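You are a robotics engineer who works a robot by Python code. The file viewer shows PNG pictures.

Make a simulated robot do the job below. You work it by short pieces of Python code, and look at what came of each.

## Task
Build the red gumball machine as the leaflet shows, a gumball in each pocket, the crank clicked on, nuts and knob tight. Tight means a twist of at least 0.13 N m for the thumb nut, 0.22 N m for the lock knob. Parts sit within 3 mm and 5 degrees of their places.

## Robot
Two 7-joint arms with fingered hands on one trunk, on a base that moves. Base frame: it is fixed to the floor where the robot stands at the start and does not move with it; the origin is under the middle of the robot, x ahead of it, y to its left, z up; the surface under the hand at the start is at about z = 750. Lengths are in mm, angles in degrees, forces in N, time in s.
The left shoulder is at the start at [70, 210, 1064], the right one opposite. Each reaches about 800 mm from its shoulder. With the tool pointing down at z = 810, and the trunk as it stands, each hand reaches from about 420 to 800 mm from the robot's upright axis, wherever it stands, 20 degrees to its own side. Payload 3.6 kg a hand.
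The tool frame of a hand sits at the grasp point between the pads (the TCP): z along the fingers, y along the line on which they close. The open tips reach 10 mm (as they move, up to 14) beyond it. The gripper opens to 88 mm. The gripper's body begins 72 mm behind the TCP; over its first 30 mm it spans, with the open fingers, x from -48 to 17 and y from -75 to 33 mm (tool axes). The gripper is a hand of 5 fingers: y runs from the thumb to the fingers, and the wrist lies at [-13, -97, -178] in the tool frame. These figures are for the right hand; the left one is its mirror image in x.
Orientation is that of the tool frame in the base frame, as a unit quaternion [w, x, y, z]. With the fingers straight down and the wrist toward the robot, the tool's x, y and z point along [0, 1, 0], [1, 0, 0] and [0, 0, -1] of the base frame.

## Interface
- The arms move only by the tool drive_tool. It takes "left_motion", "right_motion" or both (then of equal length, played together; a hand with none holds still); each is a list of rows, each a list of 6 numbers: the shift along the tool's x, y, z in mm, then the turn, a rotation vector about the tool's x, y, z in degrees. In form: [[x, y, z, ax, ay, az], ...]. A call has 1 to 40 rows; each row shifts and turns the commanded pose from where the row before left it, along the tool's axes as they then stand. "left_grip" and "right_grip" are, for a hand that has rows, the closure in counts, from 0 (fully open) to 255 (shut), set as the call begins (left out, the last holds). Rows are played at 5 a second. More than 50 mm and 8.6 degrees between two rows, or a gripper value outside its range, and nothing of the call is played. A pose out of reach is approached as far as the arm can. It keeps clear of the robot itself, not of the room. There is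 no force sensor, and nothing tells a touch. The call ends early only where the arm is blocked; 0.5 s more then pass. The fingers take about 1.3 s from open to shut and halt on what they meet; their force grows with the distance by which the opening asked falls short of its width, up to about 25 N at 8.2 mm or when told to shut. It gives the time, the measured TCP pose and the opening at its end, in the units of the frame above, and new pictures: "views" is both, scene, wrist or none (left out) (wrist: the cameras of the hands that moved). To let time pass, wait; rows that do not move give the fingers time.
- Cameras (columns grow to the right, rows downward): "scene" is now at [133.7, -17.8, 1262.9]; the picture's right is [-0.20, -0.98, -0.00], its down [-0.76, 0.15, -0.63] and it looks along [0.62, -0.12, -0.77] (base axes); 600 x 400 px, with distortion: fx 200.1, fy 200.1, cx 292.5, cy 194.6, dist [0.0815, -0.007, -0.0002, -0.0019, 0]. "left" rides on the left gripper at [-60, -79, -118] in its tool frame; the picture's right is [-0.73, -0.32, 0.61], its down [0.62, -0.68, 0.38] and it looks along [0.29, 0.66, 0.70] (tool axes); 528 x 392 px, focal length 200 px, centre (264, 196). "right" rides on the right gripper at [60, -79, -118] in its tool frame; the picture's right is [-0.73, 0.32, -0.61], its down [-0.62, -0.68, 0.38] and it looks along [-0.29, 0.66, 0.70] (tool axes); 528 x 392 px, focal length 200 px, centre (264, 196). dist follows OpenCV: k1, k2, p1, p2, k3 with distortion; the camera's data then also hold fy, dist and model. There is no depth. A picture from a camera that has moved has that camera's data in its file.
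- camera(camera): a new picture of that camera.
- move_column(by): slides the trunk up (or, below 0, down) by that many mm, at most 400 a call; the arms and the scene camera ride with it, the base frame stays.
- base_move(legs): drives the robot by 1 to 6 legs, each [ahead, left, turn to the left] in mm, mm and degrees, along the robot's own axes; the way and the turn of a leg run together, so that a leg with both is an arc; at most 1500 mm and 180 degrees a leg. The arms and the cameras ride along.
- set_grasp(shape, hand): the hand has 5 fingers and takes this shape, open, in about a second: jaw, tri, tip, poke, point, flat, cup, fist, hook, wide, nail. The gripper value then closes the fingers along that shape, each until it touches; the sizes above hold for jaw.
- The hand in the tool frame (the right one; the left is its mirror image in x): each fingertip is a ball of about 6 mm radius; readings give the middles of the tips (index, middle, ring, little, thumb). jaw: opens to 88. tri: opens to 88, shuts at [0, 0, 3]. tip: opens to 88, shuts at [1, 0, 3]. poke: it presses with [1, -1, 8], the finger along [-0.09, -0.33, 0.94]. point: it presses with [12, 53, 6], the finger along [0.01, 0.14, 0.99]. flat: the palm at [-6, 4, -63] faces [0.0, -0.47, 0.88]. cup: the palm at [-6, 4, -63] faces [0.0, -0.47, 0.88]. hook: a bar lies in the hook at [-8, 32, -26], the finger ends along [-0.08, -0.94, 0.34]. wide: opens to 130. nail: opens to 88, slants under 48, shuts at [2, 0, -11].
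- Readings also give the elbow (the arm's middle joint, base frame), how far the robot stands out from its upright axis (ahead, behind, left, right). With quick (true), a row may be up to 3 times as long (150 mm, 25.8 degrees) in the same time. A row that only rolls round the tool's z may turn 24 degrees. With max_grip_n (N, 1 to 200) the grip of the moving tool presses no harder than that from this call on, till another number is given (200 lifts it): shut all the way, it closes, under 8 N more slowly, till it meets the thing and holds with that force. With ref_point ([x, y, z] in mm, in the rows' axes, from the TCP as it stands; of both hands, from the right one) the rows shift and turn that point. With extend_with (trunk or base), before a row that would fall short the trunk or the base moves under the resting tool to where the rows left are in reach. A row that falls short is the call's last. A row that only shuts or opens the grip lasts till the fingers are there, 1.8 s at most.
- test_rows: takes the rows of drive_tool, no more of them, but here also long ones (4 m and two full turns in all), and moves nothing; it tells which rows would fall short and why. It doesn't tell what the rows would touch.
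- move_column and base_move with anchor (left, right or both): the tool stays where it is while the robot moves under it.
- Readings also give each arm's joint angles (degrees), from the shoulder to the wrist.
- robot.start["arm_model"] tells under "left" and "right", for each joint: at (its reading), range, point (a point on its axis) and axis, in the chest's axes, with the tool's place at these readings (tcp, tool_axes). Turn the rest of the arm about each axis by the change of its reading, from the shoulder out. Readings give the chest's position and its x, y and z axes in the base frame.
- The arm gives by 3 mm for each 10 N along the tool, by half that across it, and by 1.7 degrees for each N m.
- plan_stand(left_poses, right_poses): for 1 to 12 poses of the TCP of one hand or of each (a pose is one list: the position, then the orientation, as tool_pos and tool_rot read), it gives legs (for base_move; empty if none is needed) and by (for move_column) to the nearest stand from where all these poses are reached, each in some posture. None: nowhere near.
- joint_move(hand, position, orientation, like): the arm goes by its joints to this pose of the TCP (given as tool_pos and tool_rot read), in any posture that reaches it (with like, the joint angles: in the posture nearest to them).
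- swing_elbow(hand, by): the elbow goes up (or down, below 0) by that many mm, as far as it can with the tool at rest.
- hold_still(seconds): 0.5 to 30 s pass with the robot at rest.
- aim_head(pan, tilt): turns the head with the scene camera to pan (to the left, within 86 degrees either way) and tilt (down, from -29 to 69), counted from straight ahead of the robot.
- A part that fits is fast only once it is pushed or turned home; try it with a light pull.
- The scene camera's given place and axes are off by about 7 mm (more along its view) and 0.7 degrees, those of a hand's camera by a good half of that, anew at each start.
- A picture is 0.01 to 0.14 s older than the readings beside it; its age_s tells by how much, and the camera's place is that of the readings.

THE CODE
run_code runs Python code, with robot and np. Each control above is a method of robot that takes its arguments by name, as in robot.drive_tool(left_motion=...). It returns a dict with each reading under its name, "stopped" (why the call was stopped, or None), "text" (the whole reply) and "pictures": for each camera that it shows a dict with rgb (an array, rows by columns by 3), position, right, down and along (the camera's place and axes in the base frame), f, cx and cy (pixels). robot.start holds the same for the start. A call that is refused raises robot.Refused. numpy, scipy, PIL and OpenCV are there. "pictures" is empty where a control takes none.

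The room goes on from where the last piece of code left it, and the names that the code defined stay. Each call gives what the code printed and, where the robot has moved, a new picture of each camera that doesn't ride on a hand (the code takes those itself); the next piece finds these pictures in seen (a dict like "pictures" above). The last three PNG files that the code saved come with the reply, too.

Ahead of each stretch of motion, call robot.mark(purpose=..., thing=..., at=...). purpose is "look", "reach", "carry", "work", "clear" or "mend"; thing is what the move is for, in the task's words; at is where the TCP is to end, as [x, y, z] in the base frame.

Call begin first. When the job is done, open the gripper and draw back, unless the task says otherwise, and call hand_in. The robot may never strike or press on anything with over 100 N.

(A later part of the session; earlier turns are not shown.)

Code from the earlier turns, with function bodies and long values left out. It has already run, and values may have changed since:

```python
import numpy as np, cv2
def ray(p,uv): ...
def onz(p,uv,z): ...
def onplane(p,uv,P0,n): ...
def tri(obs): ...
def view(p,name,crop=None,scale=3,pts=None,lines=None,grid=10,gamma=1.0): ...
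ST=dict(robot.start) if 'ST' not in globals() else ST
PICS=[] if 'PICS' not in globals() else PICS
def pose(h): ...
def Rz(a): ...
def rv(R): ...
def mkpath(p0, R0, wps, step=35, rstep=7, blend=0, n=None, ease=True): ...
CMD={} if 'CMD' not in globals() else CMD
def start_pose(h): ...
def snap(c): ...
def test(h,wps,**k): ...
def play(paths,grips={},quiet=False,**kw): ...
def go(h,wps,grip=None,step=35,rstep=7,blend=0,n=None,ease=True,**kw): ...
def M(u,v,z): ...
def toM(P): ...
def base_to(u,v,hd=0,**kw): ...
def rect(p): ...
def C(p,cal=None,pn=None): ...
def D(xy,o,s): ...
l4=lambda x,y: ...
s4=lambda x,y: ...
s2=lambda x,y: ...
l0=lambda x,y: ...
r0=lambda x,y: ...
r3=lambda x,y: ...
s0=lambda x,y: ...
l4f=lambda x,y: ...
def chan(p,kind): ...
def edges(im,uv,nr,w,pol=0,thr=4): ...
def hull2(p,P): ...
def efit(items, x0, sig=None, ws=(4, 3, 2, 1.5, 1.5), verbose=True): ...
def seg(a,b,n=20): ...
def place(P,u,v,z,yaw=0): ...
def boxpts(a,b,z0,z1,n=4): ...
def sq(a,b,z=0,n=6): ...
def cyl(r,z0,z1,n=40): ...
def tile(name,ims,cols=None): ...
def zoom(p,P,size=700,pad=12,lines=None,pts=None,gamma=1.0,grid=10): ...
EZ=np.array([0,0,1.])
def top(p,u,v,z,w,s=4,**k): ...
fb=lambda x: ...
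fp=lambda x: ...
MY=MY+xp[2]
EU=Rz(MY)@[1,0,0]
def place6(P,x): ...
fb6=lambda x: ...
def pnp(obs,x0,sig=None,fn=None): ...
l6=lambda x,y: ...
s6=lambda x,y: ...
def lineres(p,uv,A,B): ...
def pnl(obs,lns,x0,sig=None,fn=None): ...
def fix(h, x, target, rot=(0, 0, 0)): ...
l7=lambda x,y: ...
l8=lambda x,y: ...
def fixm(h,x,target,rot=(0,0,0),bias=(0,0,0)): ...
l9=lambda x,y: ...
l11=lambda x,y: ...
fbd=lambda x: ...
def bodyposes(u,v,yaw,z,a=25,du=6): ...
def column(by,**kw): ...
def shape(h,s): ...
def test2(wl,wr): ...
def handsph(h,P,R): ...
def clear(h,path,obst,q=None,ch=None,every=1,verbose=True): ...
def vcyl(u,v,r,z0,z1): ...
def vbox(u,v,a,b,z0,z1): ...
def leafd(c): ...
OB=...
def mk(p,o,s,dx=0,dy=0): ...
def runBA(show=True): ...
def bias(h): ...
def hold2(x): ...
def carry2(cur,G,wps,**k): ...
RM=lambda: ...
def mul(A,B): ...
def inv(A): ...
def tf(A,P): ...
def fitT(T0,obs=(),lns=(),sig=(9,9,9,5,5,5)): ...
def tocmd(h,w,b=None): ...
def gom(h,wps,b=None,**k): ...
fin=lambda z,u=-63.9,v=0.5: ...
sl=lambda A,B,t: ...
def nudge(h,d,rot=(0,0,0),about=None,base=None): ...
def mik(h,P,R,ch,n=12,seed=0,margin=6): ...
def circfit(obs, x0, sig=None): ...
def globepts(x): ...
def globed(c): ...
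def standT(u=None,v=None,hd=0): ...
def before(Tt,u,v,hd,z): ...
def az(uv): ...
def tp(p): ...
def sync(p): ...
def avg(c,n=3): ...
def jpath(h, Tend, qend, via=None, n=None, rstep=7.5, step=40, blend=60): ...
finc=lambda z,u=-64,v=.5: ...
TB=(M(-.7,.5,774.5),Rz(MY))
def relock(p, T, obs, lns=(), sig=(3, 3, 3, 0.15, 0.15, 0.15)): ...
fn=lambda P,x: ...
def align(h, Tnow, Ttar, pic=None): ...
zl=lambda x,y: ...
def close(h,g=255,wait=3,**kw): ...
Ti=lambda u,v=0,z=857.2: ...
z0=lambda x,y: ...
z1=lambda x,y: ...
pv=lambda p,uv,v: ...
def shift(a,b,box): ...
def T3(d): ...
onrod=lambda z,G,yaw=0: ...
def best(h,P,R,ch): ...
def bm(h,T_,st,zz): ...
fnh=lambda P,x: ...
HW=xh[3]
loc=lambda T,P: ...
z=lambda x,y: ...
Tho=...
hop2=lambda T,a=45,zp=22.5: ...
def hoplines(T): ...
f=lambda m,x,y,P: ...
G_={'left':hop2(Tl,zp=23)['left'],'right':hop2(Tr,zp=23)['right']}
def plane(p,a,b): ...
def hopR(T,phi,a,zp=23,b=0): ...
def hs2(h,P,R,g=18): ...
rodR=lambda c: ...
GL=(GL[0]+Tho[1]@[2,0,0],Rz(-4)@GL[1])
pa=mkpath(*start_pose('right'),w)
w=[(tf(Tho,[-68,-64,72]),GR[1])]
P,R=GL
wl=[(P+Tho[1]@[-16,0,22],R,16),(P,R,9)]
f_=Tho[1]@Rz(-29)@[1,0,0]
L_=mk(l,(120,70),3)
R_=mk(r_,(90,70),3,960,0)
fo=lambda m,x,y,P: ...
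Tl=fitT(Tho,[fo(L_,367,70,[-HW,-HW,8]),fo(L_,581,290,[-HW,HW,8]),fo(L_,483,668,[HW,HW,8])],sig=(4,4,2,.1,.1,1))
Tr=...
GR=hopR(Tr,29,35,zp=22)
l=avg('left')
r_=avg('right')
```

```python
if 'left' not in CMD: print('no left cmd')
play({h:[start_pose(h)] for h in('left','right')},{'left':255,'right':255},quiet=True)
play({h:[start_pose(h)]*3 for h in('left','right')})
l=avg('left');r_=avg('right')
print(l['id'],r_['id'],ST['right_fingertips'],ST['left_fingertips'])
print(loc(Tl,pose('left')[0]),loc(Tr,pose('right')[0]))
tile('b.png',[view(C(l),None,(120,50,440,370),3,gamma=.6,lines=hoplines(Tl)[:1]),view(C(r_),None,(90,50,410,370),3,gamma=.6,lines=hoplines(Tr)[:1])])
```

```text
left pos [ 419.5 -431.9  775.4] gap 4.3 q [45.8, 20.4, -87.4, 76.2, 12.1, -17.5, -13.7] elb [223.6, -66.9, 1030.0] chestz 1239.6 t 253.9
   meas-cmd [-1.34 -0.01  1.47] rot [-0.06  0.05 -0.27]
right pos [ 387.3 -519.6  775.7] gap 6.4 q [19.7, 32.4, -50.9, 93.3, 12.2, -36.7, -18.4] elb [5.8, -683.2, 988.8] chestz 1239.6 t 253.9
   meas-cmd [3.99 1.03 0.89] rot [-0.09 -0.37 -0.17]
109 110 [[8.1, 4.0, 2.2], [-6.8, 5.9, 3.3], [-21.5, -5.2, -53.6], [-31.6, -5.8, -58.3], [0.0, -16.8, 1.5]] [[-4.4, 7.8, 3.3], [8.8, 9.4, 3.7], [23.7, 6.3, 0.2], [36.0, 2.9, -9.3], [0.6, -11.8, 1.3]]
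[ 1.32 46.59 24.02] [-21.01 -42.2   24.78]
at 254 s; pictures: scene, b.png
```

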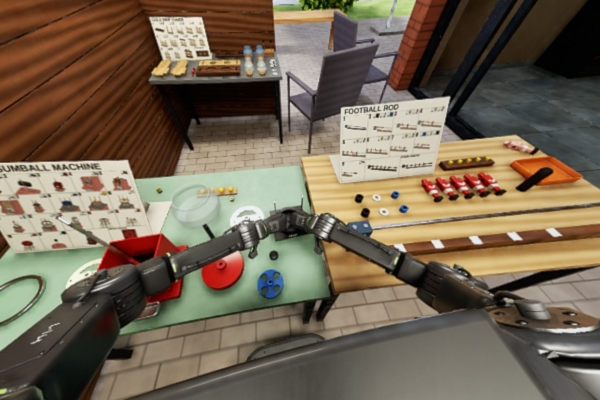

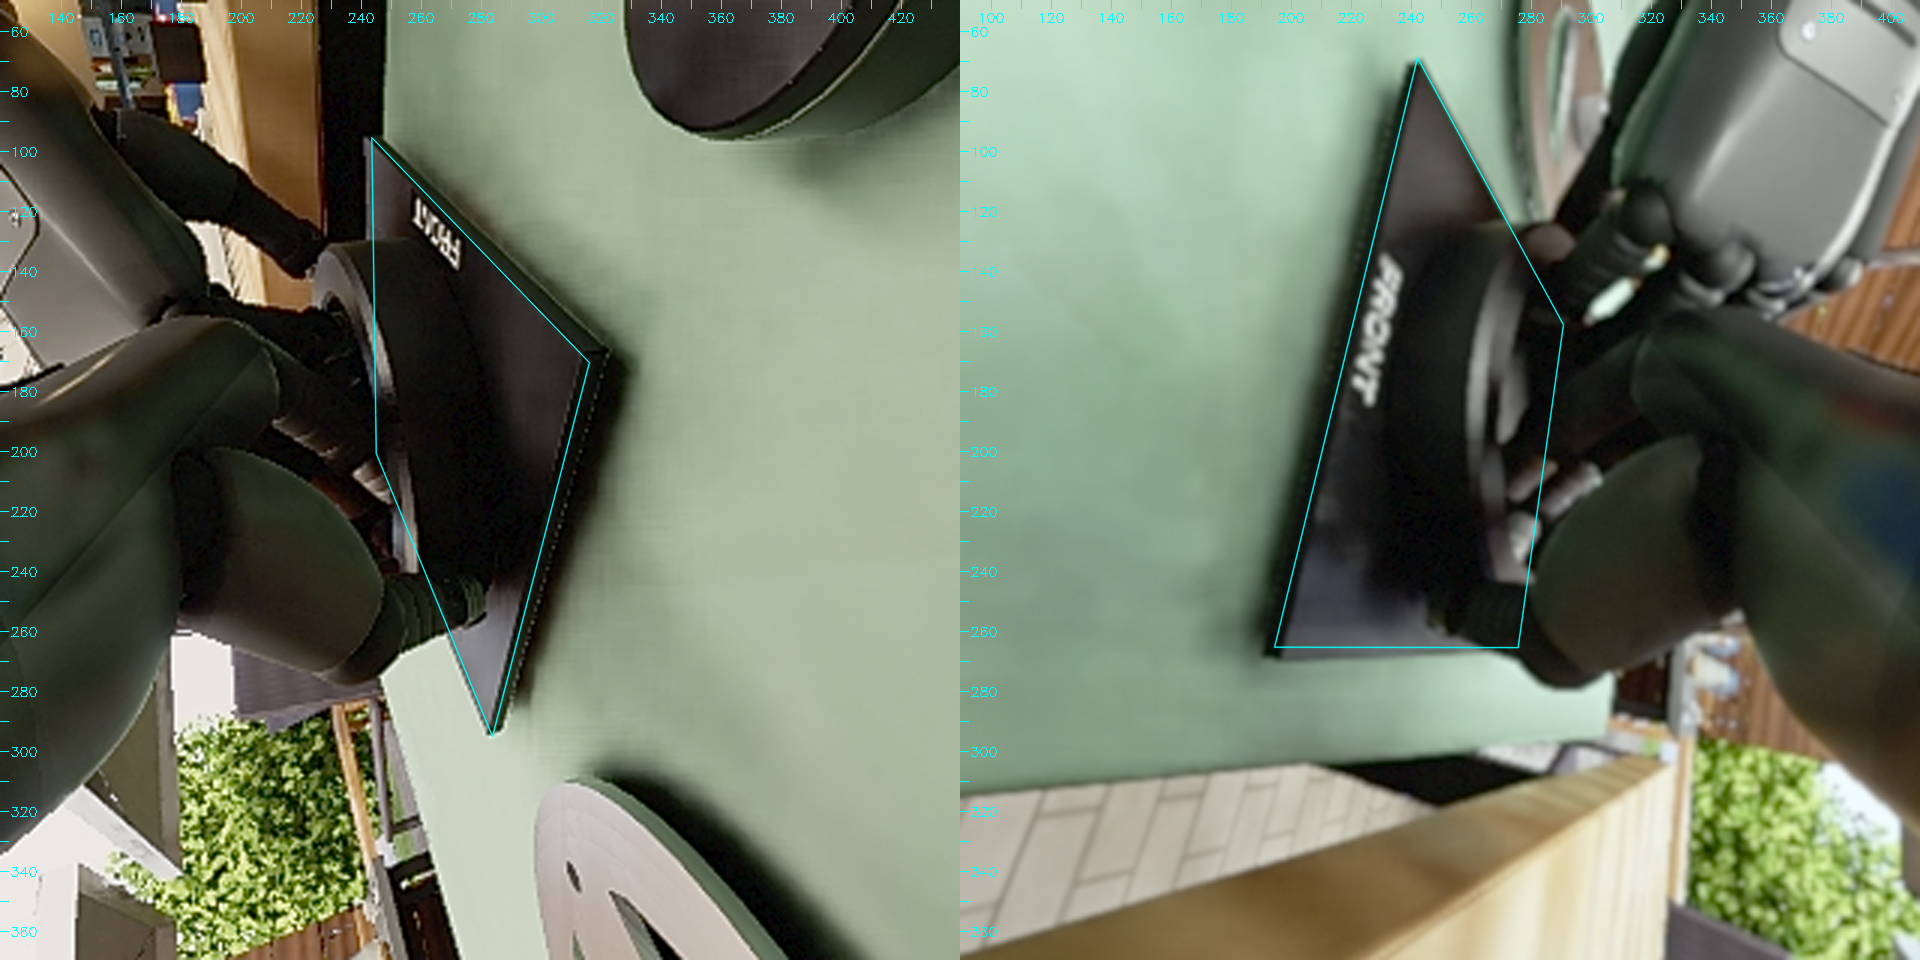

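```python
cur,G2=hold2([110,-458.5,751.5,2.6])
for st in [(-470,-140,0),(-490,-100,0),(-500,-60,0),(-520,-60,0),(-480,-20,0)]:
  for zz in (1300,1350,1400):
    s_=''
    for z_ in (1130,1000,893):
        T=(M(-.7,.5,z_),Rz(MY))
        s_+=' | '+' '.join(bm(h,mul(T,G2[h]),st,zz) for h in('left','right'))
    print(st,zz,s_)
robot.mark(purpose='carry',thing='hopper',at=[float(x) for x in mul((M(-.7,.5,893),Rz(MY)),G2['right'])[0]])
cur,paths=carry2(cur,G2,[(110,-458.5,795,2.6,10)])
play(paths)
l=avg('left');r_=avg('right')
print(l['id'],r_['id'],ST['right_fingertips'],ST['left_fingertips'])
tile('b.png',[view(C(l),None,(120,50,440,370),3,gamma=.6,lines=hoplines(cur)[:1]),view(C(r_),None,(90,50,410,370),3,gamma=.6,lines=hoplines(cur)[:1])])
```

```text
(-470, -140, 0) 1300  |  14  22 |  21  16 |  22  16
(-470, -140, 0) 1350  |  15  22 |  22  16 |  22  22
(-470, -140, 0) 1400  |  18  17 |  22  16 |  22  22
(-490, -100, 0) 1300  |  16  22 |  22  16 |  22  19
(-490, -100, 0) 1350  |  18  22 |  22  16 |  22  22
(-490, -100, 0) 1400  |  21  17 |  22  19 |  22  22
(-500, -60, 0) 1300  |  18  21 |  22  17 |  22  21
(-500, -60, 0) 1350  |  19  22 |  22  19 |  22  22
(-500, -60, 0) 1400  |  22  22 |  22  21 |  22  22
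(-520, -60, 0) 1300  |  22  22 |  22  22 |  22  22
(-520, -60, 0) 1350  |  22  22 |  22  22 |  22  22
(-520, -60, 0) 1400  |  22  22 |  22  22 |  22  22
(-480, -20, 0) 1300  |  14  13 |  21  16 |  22  19
(-480, -20, 0) 1350  |  15  13 |  22  17 |  22  22
(-480, -20, 0) 1400  |  18  16 |  22  19 |  22  22
left pos [ 419.1 -432.8  817.5] gap 4.2 q [50.1, 23.9, -88.1, 85.3, 16.1, -23.6, -13.4] elb [237.5, -51.3, 1055.6] chestz 1239.5 t 255.6
   meas-cmd [-1.74 -0.91  0.07] rot [-0.27  0.38  0.02]
right pos [ 386.3 -519.3  815.2] gap 5.3 q [21.4, 35.3, -50.2, 101.2, 15.5, -43.6, -18.2] elb [7.2, -698.8, 1001.7] chestz 1239.5 t 255.6
   meas-cmd [ 2.99  1.33 -3.11] rot [ 0.01 -0.17 -0.3 ]
111 112 [[5.9, 4.7, 2.8], [-6.0, 5.9, 2.8], [-21.5, -3.4, -55.3], [-31.5, -4.0, -59.6], [0.6, -15.2, 2.2]] [[-6.7, 7.5, 3.4], [9.0, 9.6, 4.6], [22.6, 0.7, -1.7], [36.0, 2.9, -9.3], [0.5, -10.5, 2.2]]
at 256 s; pictures: scene, b.png
```

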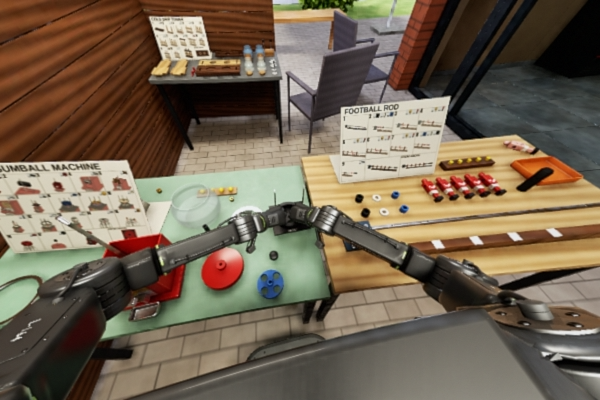

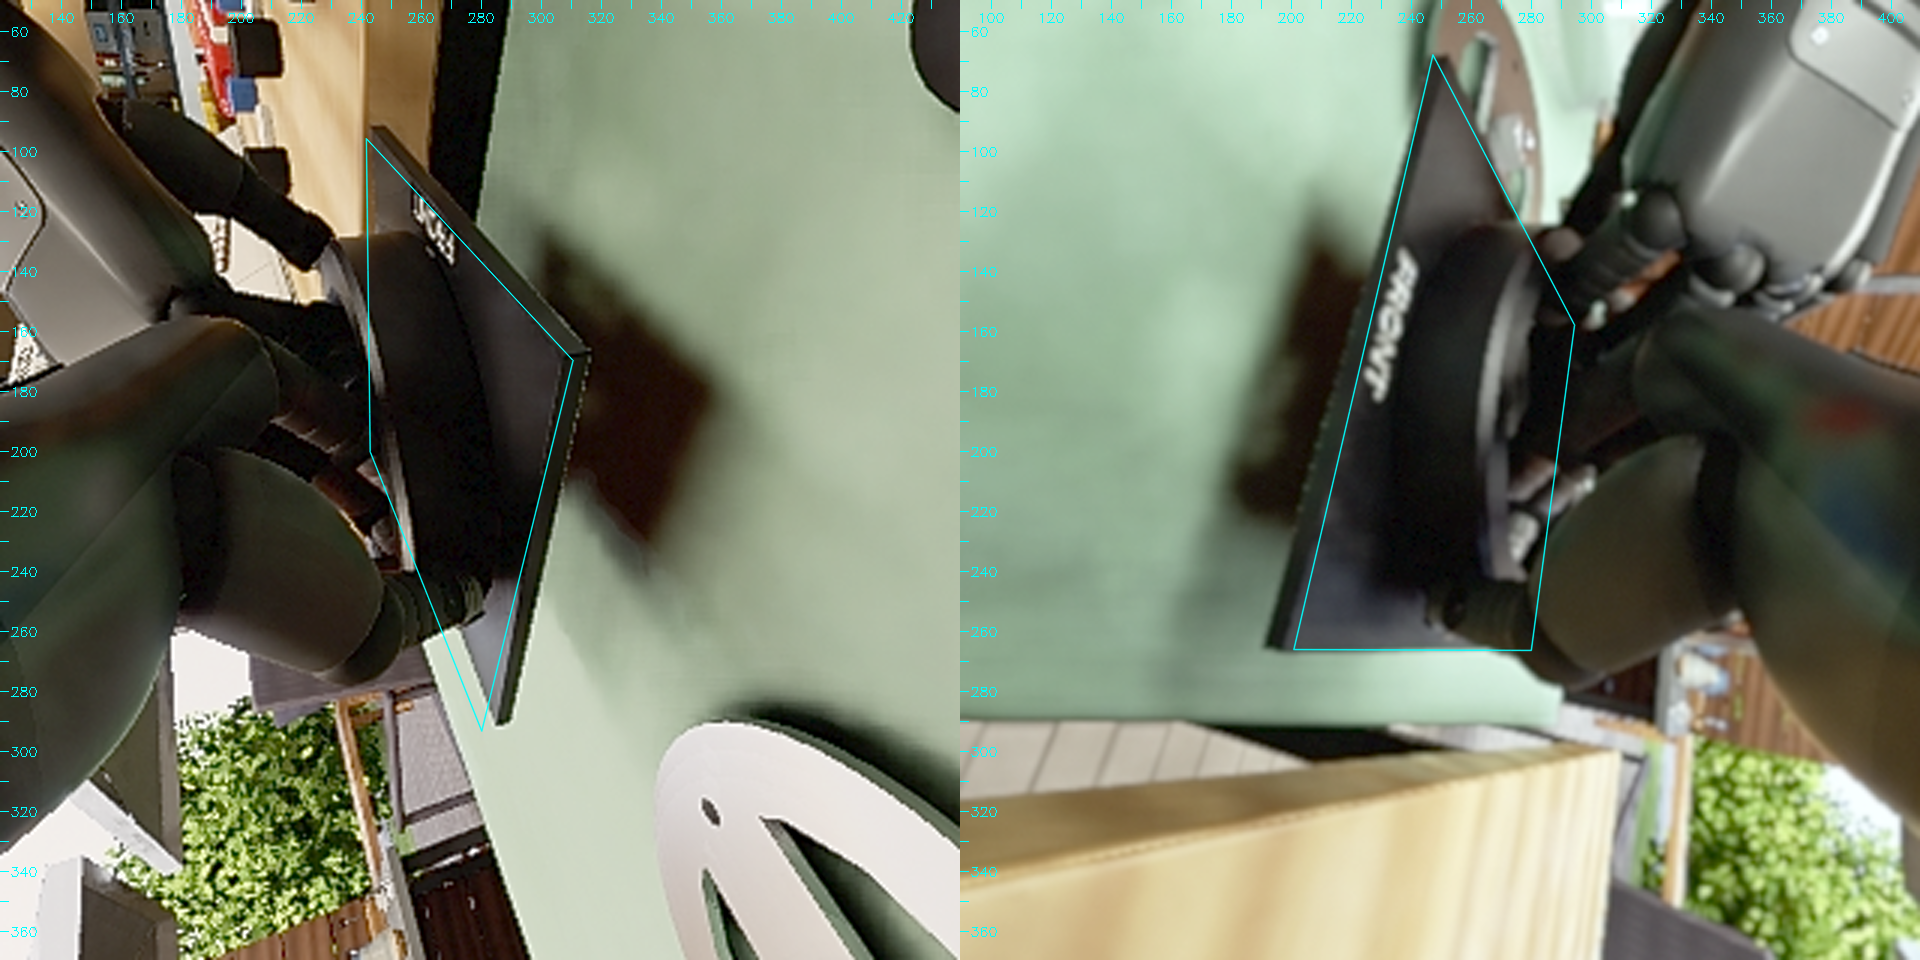

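```python
L_=mk(l,(120,50),3);R_=mk(r_,(90,50),3,960,0)
ol=[fo(L_,372,127,[-HW,-HW,8]),fo(L_,566,352,[-HW,HW,8]),fo(L_,497,724,[HW,HW,8])]
or_=[fo(R_,1446,57,[-HW,HW,8]),fo(R_,1290,649,[-HW,-HW,8])]
lr=[(r_,R_(1480,651)[1],[-HW,-HW,8],[HW,-HW,8]),(r_,R_(1512,205)[1],[-HW,HW,8],[HW,HW,8]),(r_,R_(1900,285)[1],[0,49,31],[0,49,168])]
T1=fitT(cur,ol);T2=fitT(cur,or_,lr);T3_=fitT(cur,ol+or_,lr)
l2=snap('left');print(shift(l,l2,(240,90,320,290)))
```

```text
pnl [-3.69  1.11 -3.12  1.65  3.08 -0.29] sd [0.47 0.51 0.37 0.25 0.25 0.16] 
 res [-0.05  0.07  0.04 -0.01 -0.08 -0.02]
pnl [ 0.06 -0.79 -3.12  1.72  3.94 -0.72] sd [0.48 0.28 0.43 0.24 0.42 0.29] 
 res [ 0.94  0.31 -0.37  0.24  0.32 -0.61  0.65]
pnl [-1.19 -0.77 -3.72  1.48  3.73 -0.31] sd [0.22 0.18 0.23 0.13 0.19 0.14] 
 res [-0.89  2.38 -2.97  2.41  0.22 -1.35 -1.62 -1.13 -2.34  0.76  0.73 -1.58  2.63]
(array([0., 0.]), 1.0)
at 256 s; pictures: none, as the robot has not moved
```

```python
column(1395-ST['chest position'][2])
dz=ST['chest position'][2]-1239.5
cur,G2=hold2([108.6,-458.6,791.8+dz,1.7,3.5,2.2])
nxt,paths=carry2(cur,G2,[(76,-420,1135,0,25)])
for h in paths: clear(h,paths[h],{k:OB[k] for k in('rod','leaf','stub')})
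print(test2([paths['left'][-1]],[paths['right'][-1]]))
```

```text
chest [-104.4, -302.2, 1394.9] None
left rows 10 ikerr 0.1 {'rod': (107, 1, 'fore'), 'leaf': (362, 0, 'fore'), 'stub': (204, 0, 'hand0')} q [ 69  41 -87 119  32 -39 -13]
right rows 10 ikerr 0.3 {'rod': (420, 9, 'hand6'), 'leaf': (491, 4, 'hand0'), 'stub': (142, 0, 'hand3')} q [ 39  37 -54 129  19 -78  -5]
every row is in reach
left fingertips at the last pose, as now bent (base frame): [[391.0, -395.0, 1154.0], [401.0, -400.0, 1166.0], [408.0, -390.0, 1179.0], [409.0, -394.0, 1194.0], [399.0, -377.0, 1159.0]]
right fingertips at the last pose, as now bent (base frame): [[359.0, -467.0, 1153.0], [367.0, -472.0, 1161.0], [342.0, -465.0, 1216.0], [345.0, -467.0, 1226.0], [350.0, -485.0, 1158.0]]
at 258 s; pictures: scene
```

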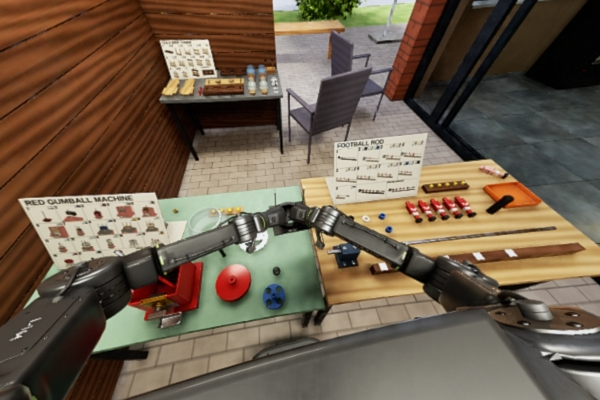

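```python
cur,paths=carry2(cur,G2,[(88,-415,1138,0,25)])
play(paths)
base_to(-520,-60,0)
l=avg('left');r_=avg('right')
print(l['id'],r_['id'],ST['right_fingertips'],ST['left_fingertips'])
cur=mul(pose('left'),inv(G2['left']));print(toM(cur[0]),rv(Rz(-MY)@cur[1]));c2=mul(pose('right'),inv(G2['right']));print(toM(c2[0]),rv(Rz(-MY)@c2[1]))
rod=seg(M(-.7,.5,900),M(-.7,.5,1108))
tile('b.png',[view(C(l),None,None,1.85,gamma=.7,lines=hoplines(cur)[:1]+[rod]),view(C(r_),None,None,1.85,gamma=.7,lines=hoplines(cur)[:1]+[rod])])
```

```text
left pos [ 407.5 -385.1 1164. ] gap 2.9 q [69.9, 41.8, -87.0, 117.8, 34.3, -37.7, -15.8] elb [263.1, 30.8, 1309.3] chestz 1395.0 t 260.8
   meas-cmd [-1.62  0.47  0.59] rot [ 0.52 -0.35 -0.36]
right pos [ 370.4 -469.1 1163.7] gap 5.2 q [37.2, 32.7, -49.1, 127.3, 19.7, -80.1, -10.6] elb [75.5, -698.0, 1193.8] chestz 1395.0 t 260.8
   meas-cmd [0.13 2.26 2.73] rot [0.   0.25 0.34]
base at [-521.16  -62.39    0.  ] -0.25100203977561897 None [547.0, 267.0, 455.0, 433.0]
114 115 [[7.6, 5.5, 2.2], [-7.6, 5.7, 3.7], [-21.5, -3.4, -55.3], [-31.5, -4.0, -59.6], [0.0, -16.8, 2.0]] [[-5.9, 6.5, 2.9], [6.9, 9.2, 3.5], [21.8, -1.3, -2.5], [36.0, 2.9, -9.3], [-0.6, -11.5, 1.6]]
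[   1.87 -105.71 1137.61] [ 0.31 -0.23 -0.91]
[   2.54 -102.55 1140.98] [ 0.11  0.39 -0.35]
at 264 s; pictures: scene, b.png
```

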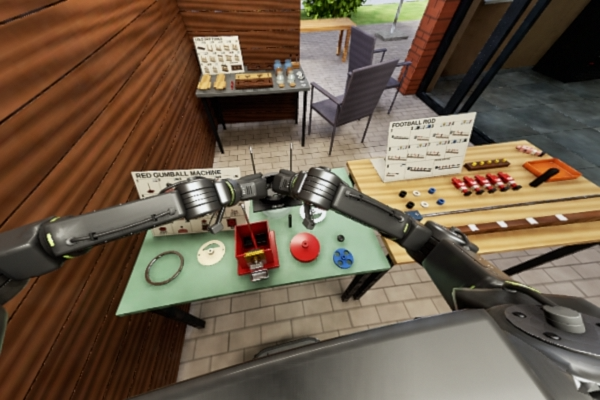

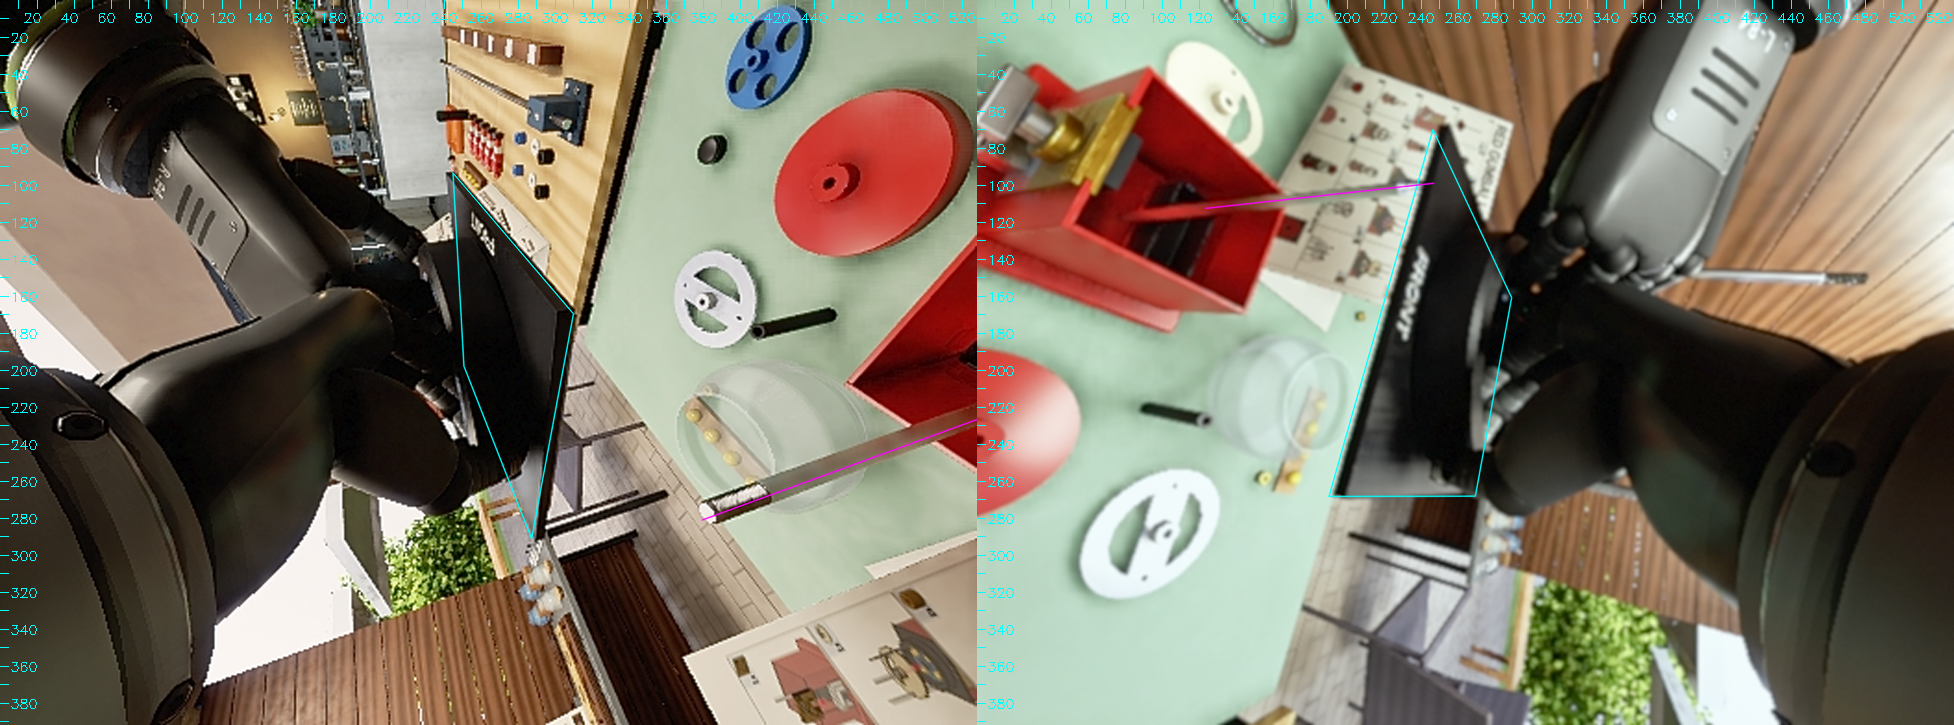

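```python
tile('a.png',[view(C(l),None,(220,80,340,300),6,gamma=.5),view(C(r_),None,(180,55,300,275),6,gamma=.5)])
tile('b.png',[view(C(l),None,(365,235,445,295),12,gamma=.8),view(C(r_),None,(380,125,500,175),8,gamma=.8)])
```

```text
at 264 s; pictures: a.png, b.png
```

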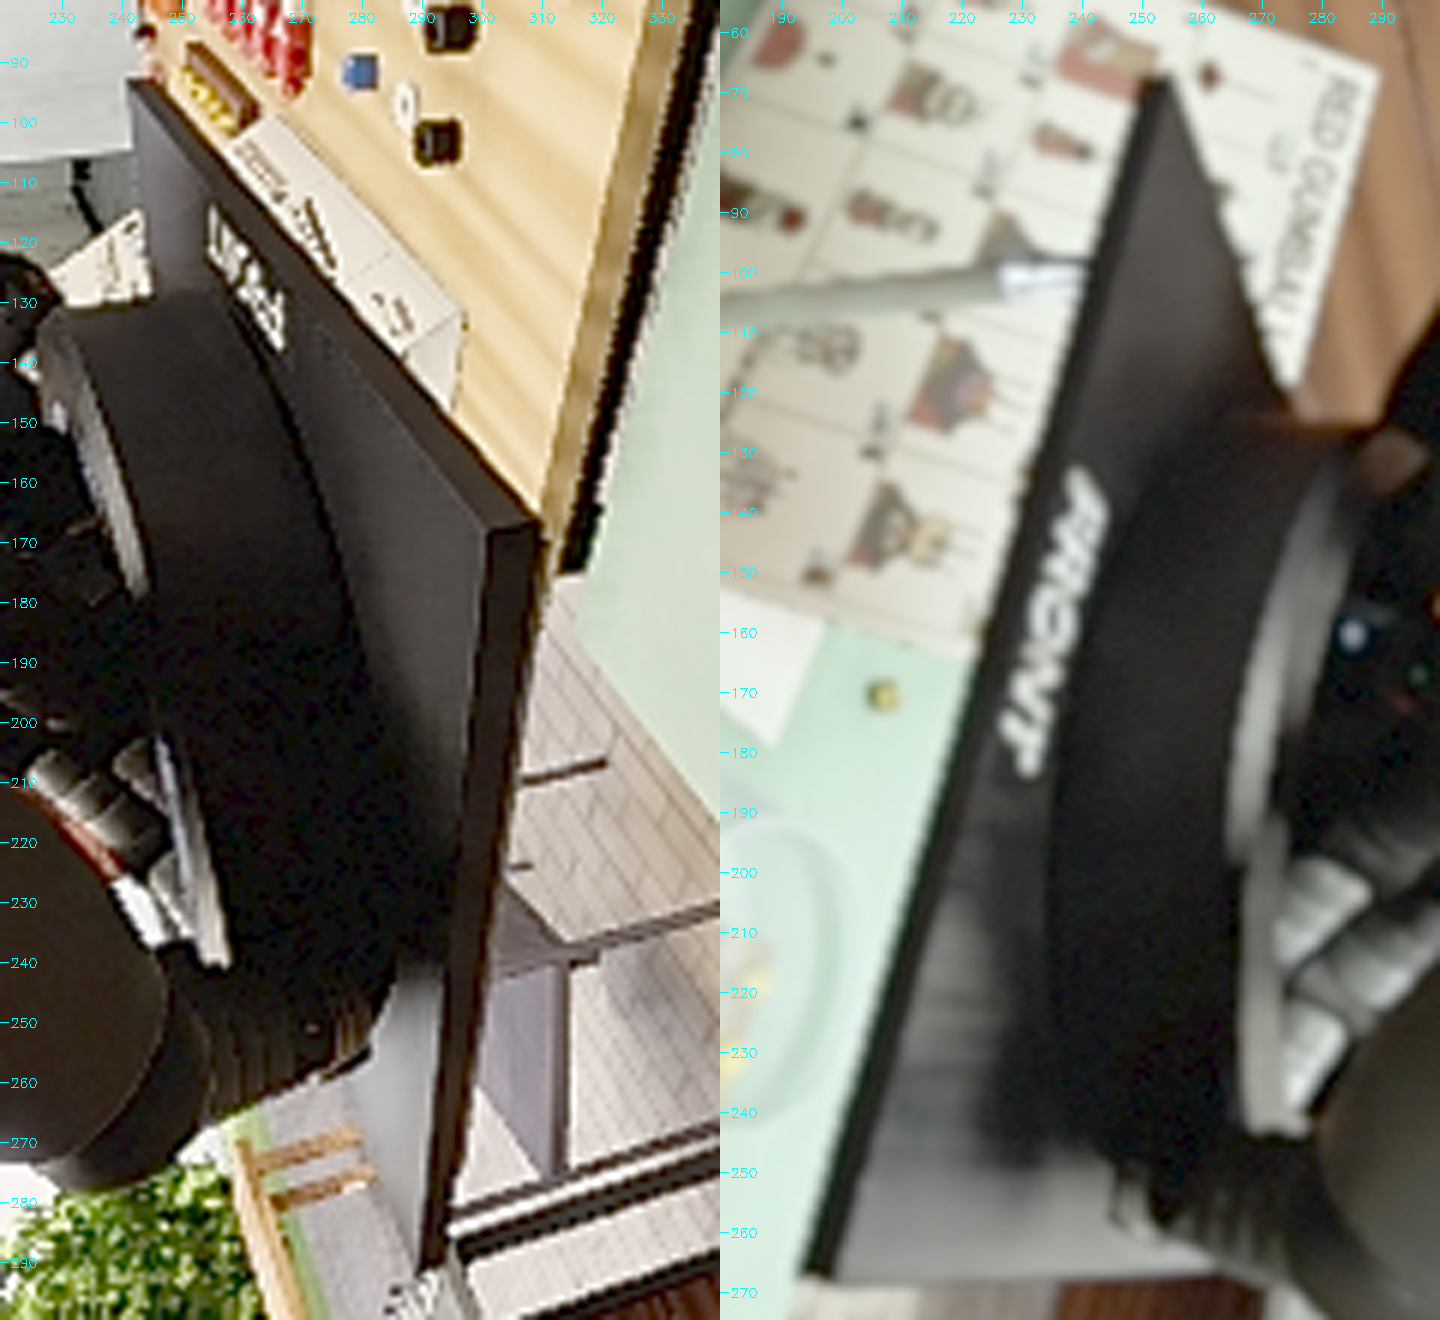

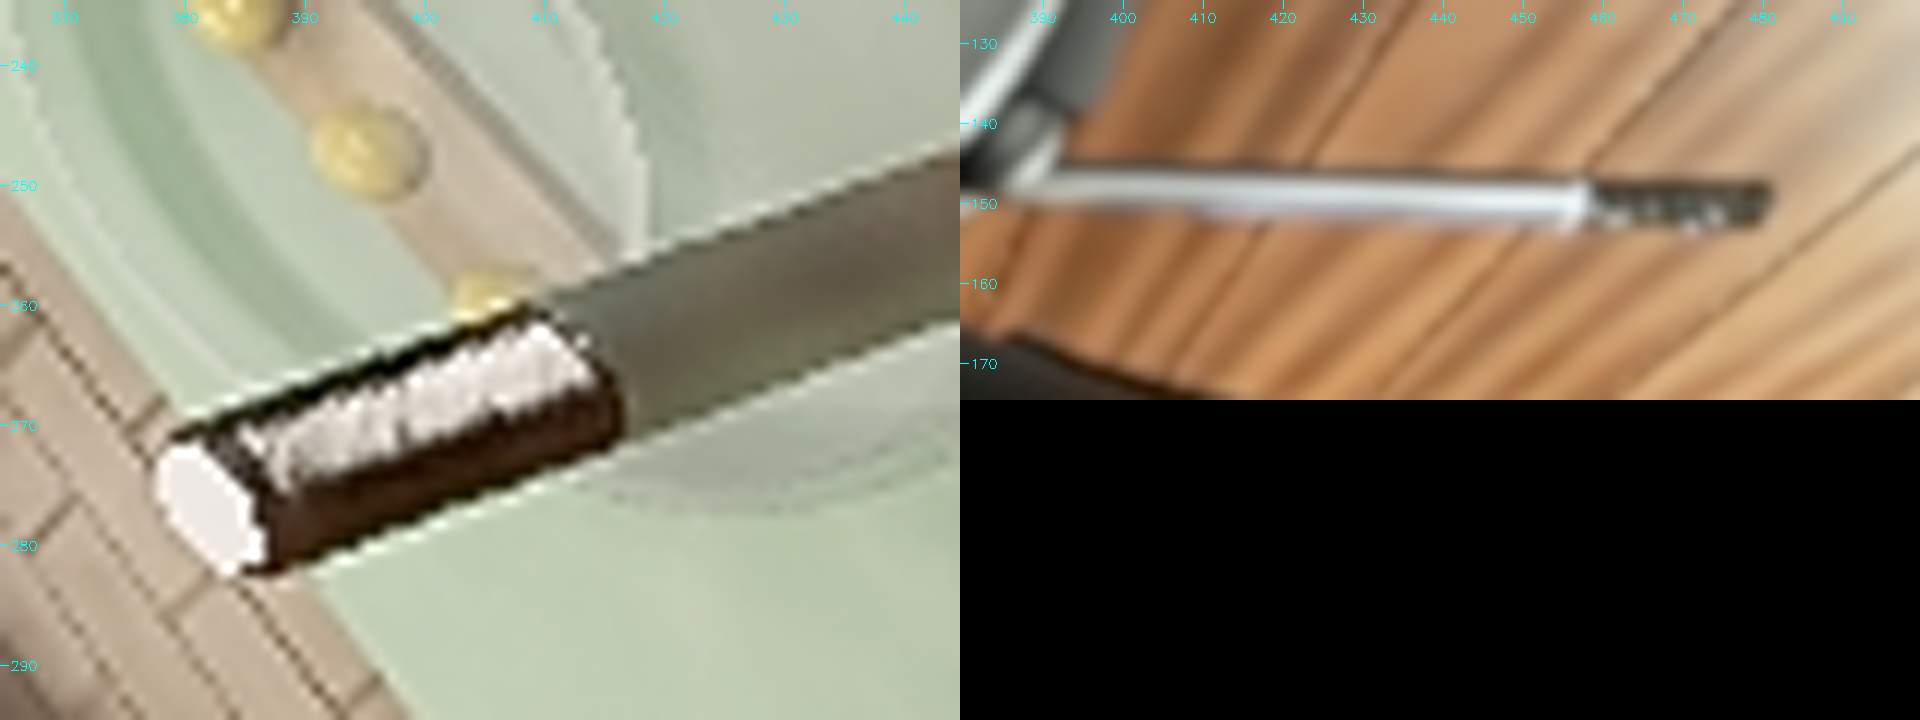

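```python
L_=mk(l,(220,80),6);R_=mk(r_,(180,55),6,720,0);R2=mk(r_,(380,125),8,960,0);L2=mk(l,(365,235),12)
ol=[fo(L_,129,83,[-HW,-HW,8]),fo(L_,486,530,[-HW,HW,8]),fo(L_,419,1271,[HW,HW,8]),fo(L_,541,519,[-HW,HW,4])]
or_=[fo(R_,1168,76,[-HW,HW,8]),fo(R_,831,1283,[-HW,-HW,8]),fo(R2,1772,205,[0,49,168])]
lr=[(r_,R_(1200,1277)[1],[-HW,-HW,8],[HW,-HW,8]),(r_,R_(1290,385)[1],[-HW,HW,8],[HW,HW,8]),(r_,R2(1100,188)[1],[0,49,31],[0,49,168])]
T1=fitT(cur,ol);T2=fitT(cur,or_,lr)
for T in (T1,T2):print(toM(T[0]),rv(Rz(-MY)@T[1]))
pt=L2(210,507)[1];print(toM(onplane(C(l),pt,M(-.7,0,0),EU)),toM(onz(C(l),pt,1108)))
a1_,a2_=L2(700,240)[1],L2(762,393)[1]
print('rod dia',np.linalg.norm(onplane(C(l),a1_,M(-.7,0,0),EU)-onplane(C(l),a2_,M(-.7,0,0),EU)),toM(onplane(C(l),a1_,M(-.7,0,0),EU)),toM(onplane(C(l),a2_,M(-.7,0,0),EU)),toM(l['position']))
print(tri([(C(l),L2(565,385)[1]),(C(r_),R_(1000,282)[1])]),toM(tri([(C(l),L2(565,385)[1]),(C(r_),R_(1000,282)[1])])[0]))
```

```text
pnl [-1.28  1.22  0.91  0.6   2.58  0.8 ] sd [0.45 0.52 0.36 0.23 0.23 0.15] 
 res [ 0.01 -0.04  0.71 -0.08 -0.02  0.03 -0.71  0.08]
pnl [-0.85  0.71  2.14  0.4   3.44 -0.31] sd [0.44 0.26 0.22 0.15 0.18 0.27] 
 res [ 0.46 -0.07  0.21 -0.18  0.43  0.22  0.32 -1.67  0.1 ]
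[   0.6  -104.49 1138.52] [ 0.89  2.36 -0.11]
[   1.02 -105.01 1139.75] [ 0.68  3.22 -1.23]
[  -0.7   -0.9 1104.5] [  -5.46    0.52 1108.  ]
rod dia 9.517797683973727 [  -0.7    -5.16 1067.18] [  -0.7     2.95 1072.15] [-117.25   33.6  1194.7 ]
(array([ 388.42,   -9.96, 1081.7 ]), [[-0.0, 0.0], [-0.0, -0.0]]) [  -0.69   -0.61 1081.7 ]
at 264 s; pictures: none, as the robot has not moved
```

```python
print(toM(TB[0]),rv(Rz(-MY)@TB[1]))
cur,G2=hold2([0.8,-104.7,1139.1,0.8,2.8,-0.6])
cur,paths=carry2(cur,G2,[(-.7,-30,1132,0,22),(-.7,-.6,1120,0,12)],blend=20)
play(paths)
l=avg('left');r_=avg('right')
print(l['id'],r_['id'],ST['right_fingertips'],ST['left_fingertips'])
tile('a.png',[view(C(l),None,(220,80,420,300),4.8,gamma=.55),view(C(r_),None,(100,55,300,275),4.8,gamma=.55)])
tile('b.png',[view(C(r_),None,(380,125,500,175),8,gamma=.8)])
```

```text
[ -0.7   0.5 774.5] [0. 0. 0.]
left pos [ 397.6   40.9 1145.8] gap 4.4 q [68.1, 60.2, -90.4, 120.9, 35.4, -22.0, -23.1] elb [187.9, 435.7, 1328.4] chestz 1394.3 t 265.8
   meas-cmd [-0.85  3.64  2.18] rot [-0.11 -0.19  0.03]
right pos [ 361.   -44.2 1143.7] gap 4.8 q [52.0, 20.9, -73.2, 117.3, 10.1, -81.2, 7.1] elb [113.9, -319.7, 1220.7] chestz 1394.3 t 265.8
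   meas-cmd [ 0.05  1.34 -0.8 ] rot [-0.09 -0.04 -0.12]
116 117 [[7.6, 5.5, 2.2], [-7.6, 5.7, 3.7], [-21.5, -3.4, -55.3], [-31.5, -4.0, -59.6], [0.0, -16.8, 2.0]] [[-5.9, 6.5, 2.9], [6.9, 9.2, 3.5], [21.8, -1.3, -2.5], [36.0, 2.9, -9.3], [-0.6, -11.5, 2.0]]
at 266 s; pictures: scene, a.png, b.png
```

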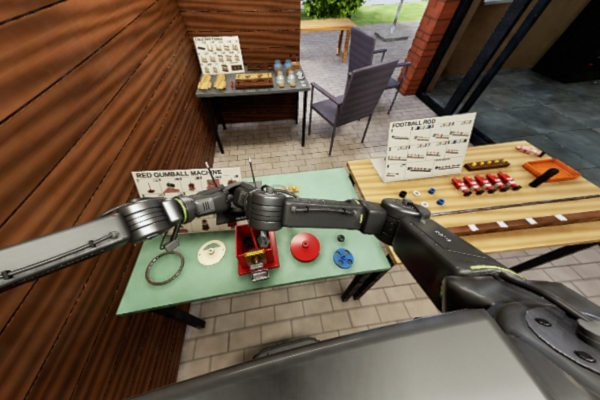

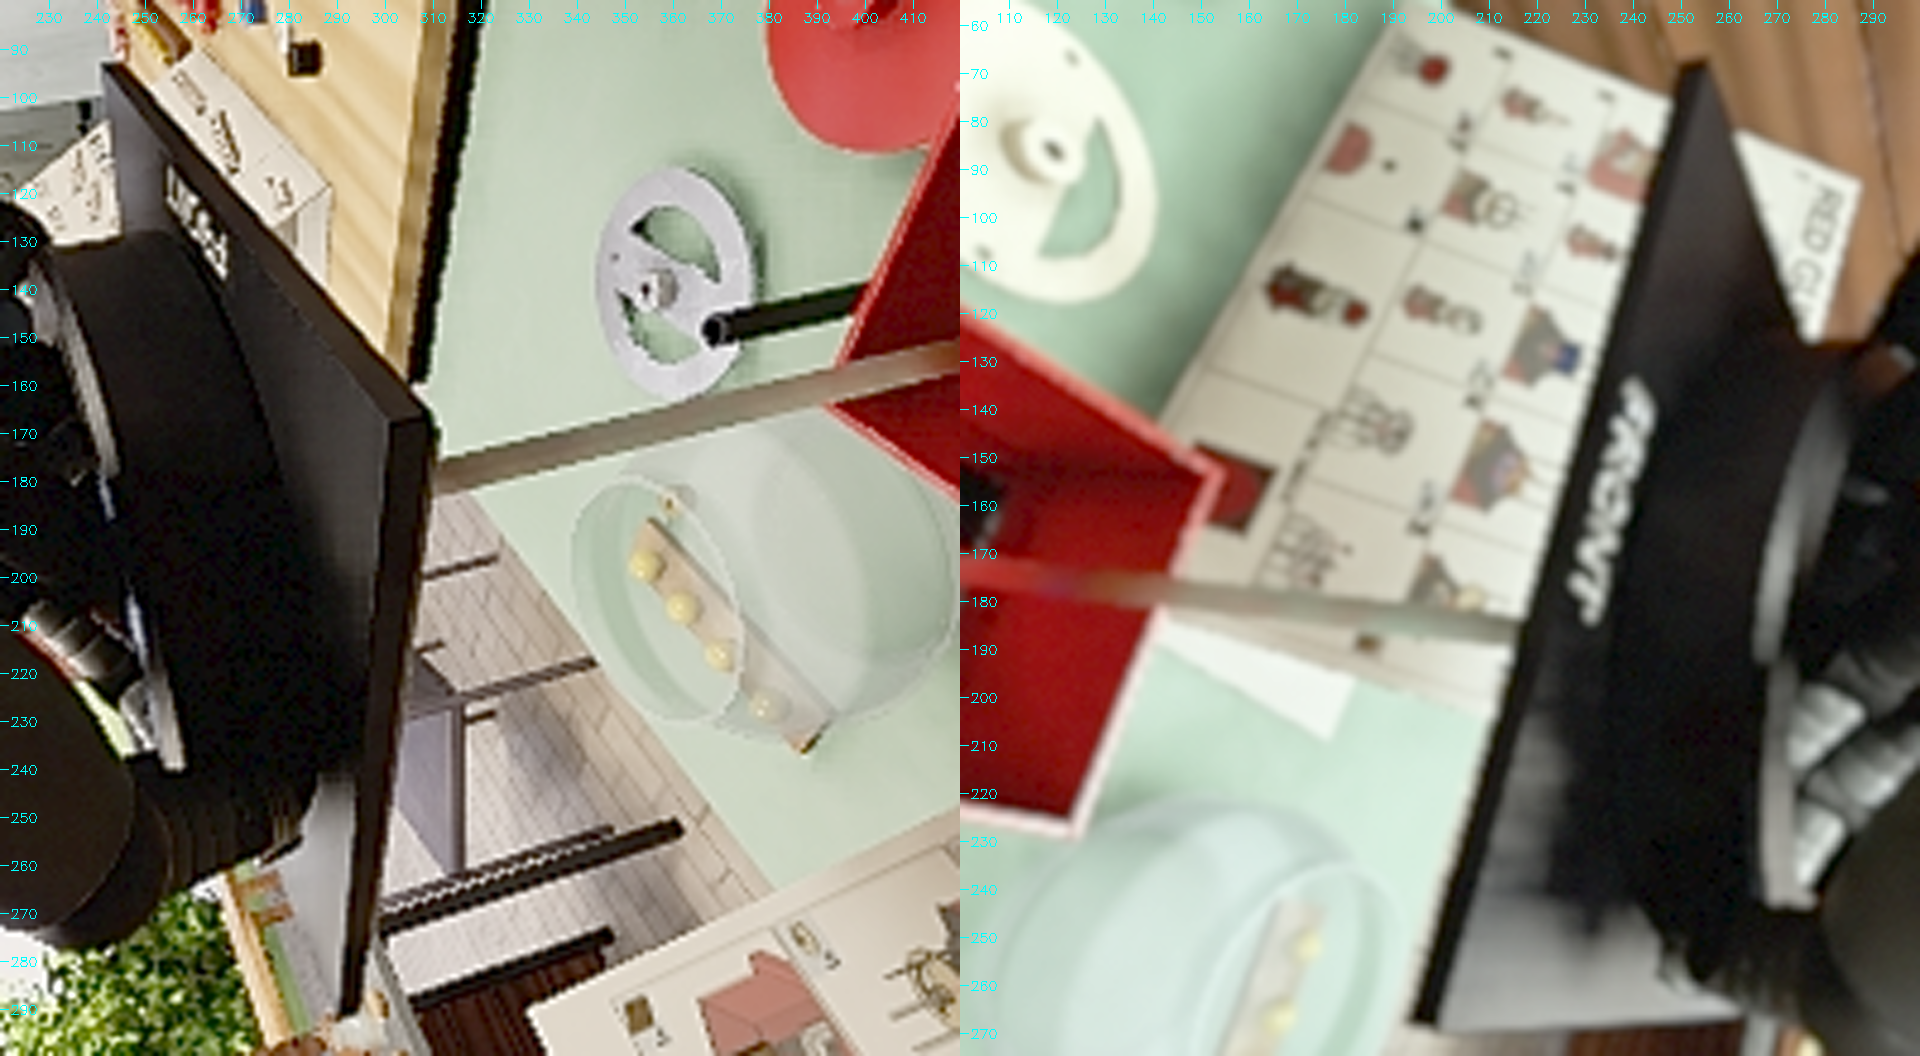

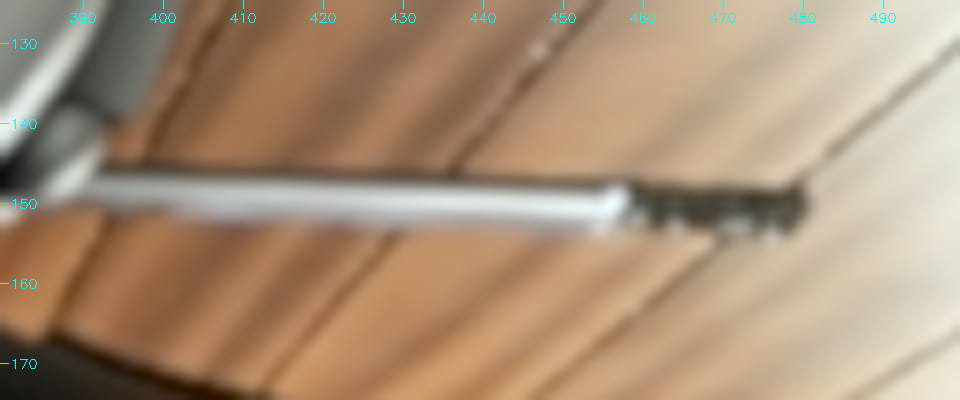

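```python
L_=mk(l,(220,80),4.8);R_=mk(r_,(100,55),4.8,960,0);R2=mk(r_,(380,125),8)
ol=[fo(L_,102,65,[-HW,-HW,8]),fo(L_,388,424,[-HW,HW,8]),fo(L_,337,1018,[HW,HW,8])]
or_=[fo(R_,1704,60,[-HW,HW,8]),fo(R_,1436,1031,[-HW,-HW,8]),fo(R2,808,210,[0,49,168])]
lr=[(r_,R_(1720,1020)[1],[-HW,-HW,8],[HW,-HW,8]),(r_,R_(1803,325)[1],[-HW,HW,8],[HW,HW,8]),(r_,R2(140,190)[1],[0,49,31],[0,49,168])]
T1=fitT(cur,ol);T2=fitT(cur,or_,lr)
for T in (T1,T2):print(toM(T[0]),rv(Rz(-MY)@T[1]))
def rodplane(p,pts):
    # vertical plane(s) through the camera and rod-centre pixels; returns horizontal normal and offsets
    c=C(p);o=[]
    for uv in pts:
        d=ray(c,np.array(uv,float));d=d[1] if isinstance(d,tuple) else d
        n=np.cross(EZ,d);n/=np.linalg.norm(n);o.append(n)
    return c['position'],np.array(o)
def offs(p,pts,X):
    c,ns=rodplane(p,pts);e=ns@(X-c);n=ns.mean(0);print(p['cam'],'offset',e,'normal',Rz(-MY)@n);return Rz(-MY)@n,e
nl,el=offs(l,[L_(450,476)[1],L_(600,440)[1],L_(780,396)[1],L_(940,358)[1]],tf(T1,[0,0,2]))
nr,er=offs(r_,[R_(1500,633)[1],R_(1350,617)[1],R_(1200,600)[1],R_(1080,586)[1]],tf(T2,[0,0,2]))
print('hole - rod',np.linalg.solve(np.array([nl[:2],nr[:2]]),[el[:2].mean(),er[:2].mean()]))
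```

```text
pnl [-0.64  2.65  1.81  0.23 -0.25  0.47] sd [0.46 0.51 0.35 0.24 0.23 0.16] 
 res [ 0.01  0.02  0.    0.    0.   -0.04]
pnl [-1.42  1.36 -0.29 -0.13  0.67 -0.4 ] sd [0.44 0.26 0.22 0.15 0.18 0.28] 
 res [ 0.25 -0.05  0.17 -0.12  0.31  0.17  0.22 -1.13  0.05]
[  -1.34    2.05 1121.81] [ 0.23 -0.25  0.47]
[  -2.12    0.76 1119.71] [-0.13  0.67 -0.4 ]
left offset [0.04 0.05 0.24 0.17] normal [0.75 0.66 0.  ]
right offset [1.29 1.5  1.5  1.4 ] normal [-0.29  0.96  0.  ]
hole - rod [-0.97  1.16]
at 266 s; pictures: none, as the robot has not moved
```

```python
cur,paths=carry2(cur,G2,[(0.3,-1.75,1108.5,0,5)])
play(paths)
l0_,r0_=l,r_
l=avg('left');r_=avg('right')
print(l['id'],r_['id'],ST['right_fingertips'],ST['left_fingertips'])
print(shift(l0_,l,(238,86,256,104)),shift(l0_,l,(292,160,309,176)),shift(r0_,r_,(245,62,260,80)),shift(r0_,r_,(190,255,212,274)))
tile('a.png',[view(C(l),None,(220,80,420,300),4.8,gamma=.55),view(C(r_),None,(100,55,300,275),4.8,gamma=.55)])
```

```text
left pos [ 397.2   37.9 1132.2] gap 4.4 q [65.8, 59.3, -89.8, 119.7, 33.1, -21.4, -22.4] elb [187.8, 430.7, 1321.1] chestz 1394.3 t 267.9
   meas-cmd [-2.02  1.95  0.08] rot [ 0.04 -0.21 -0.03]
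right pos [ 360.5  -47.5 1132.9] gap 4.8 q [50.8, 21.5, -73.8, 116.5, 8.8, -79.3, 7.4] elb [108.5, -325.1, 1213.4] chestz 1394.3 t 267.9
   meas-cmd [-1.22 -0.65 -0.1 ] rot [-0.08 -0.2  -0.  ]
118 119 [[7.6, 5.5, 2.2], [-7.6, 5.7, 3.7], [-21.5, -3.4, -55.3], [-31.5, -4.0, -59.6], [0.0, -16.8, 2.0]] [[-5.9, 6.5, 2.9], [6.9, 9.2, 3.5], [21.8, -1.3, -2.5], [36.0, 2.9, -9.3], [-0.6, -11.5, 2.0]]
(array([-1.,  0.]), 0.87) (array([0.5 , 0.25]), 0.97) (array([ 0. , -1.5]), 0.95) (array([0.5, 0.5]), 0.99)
at 268 s; pictures: scene, a.png
```

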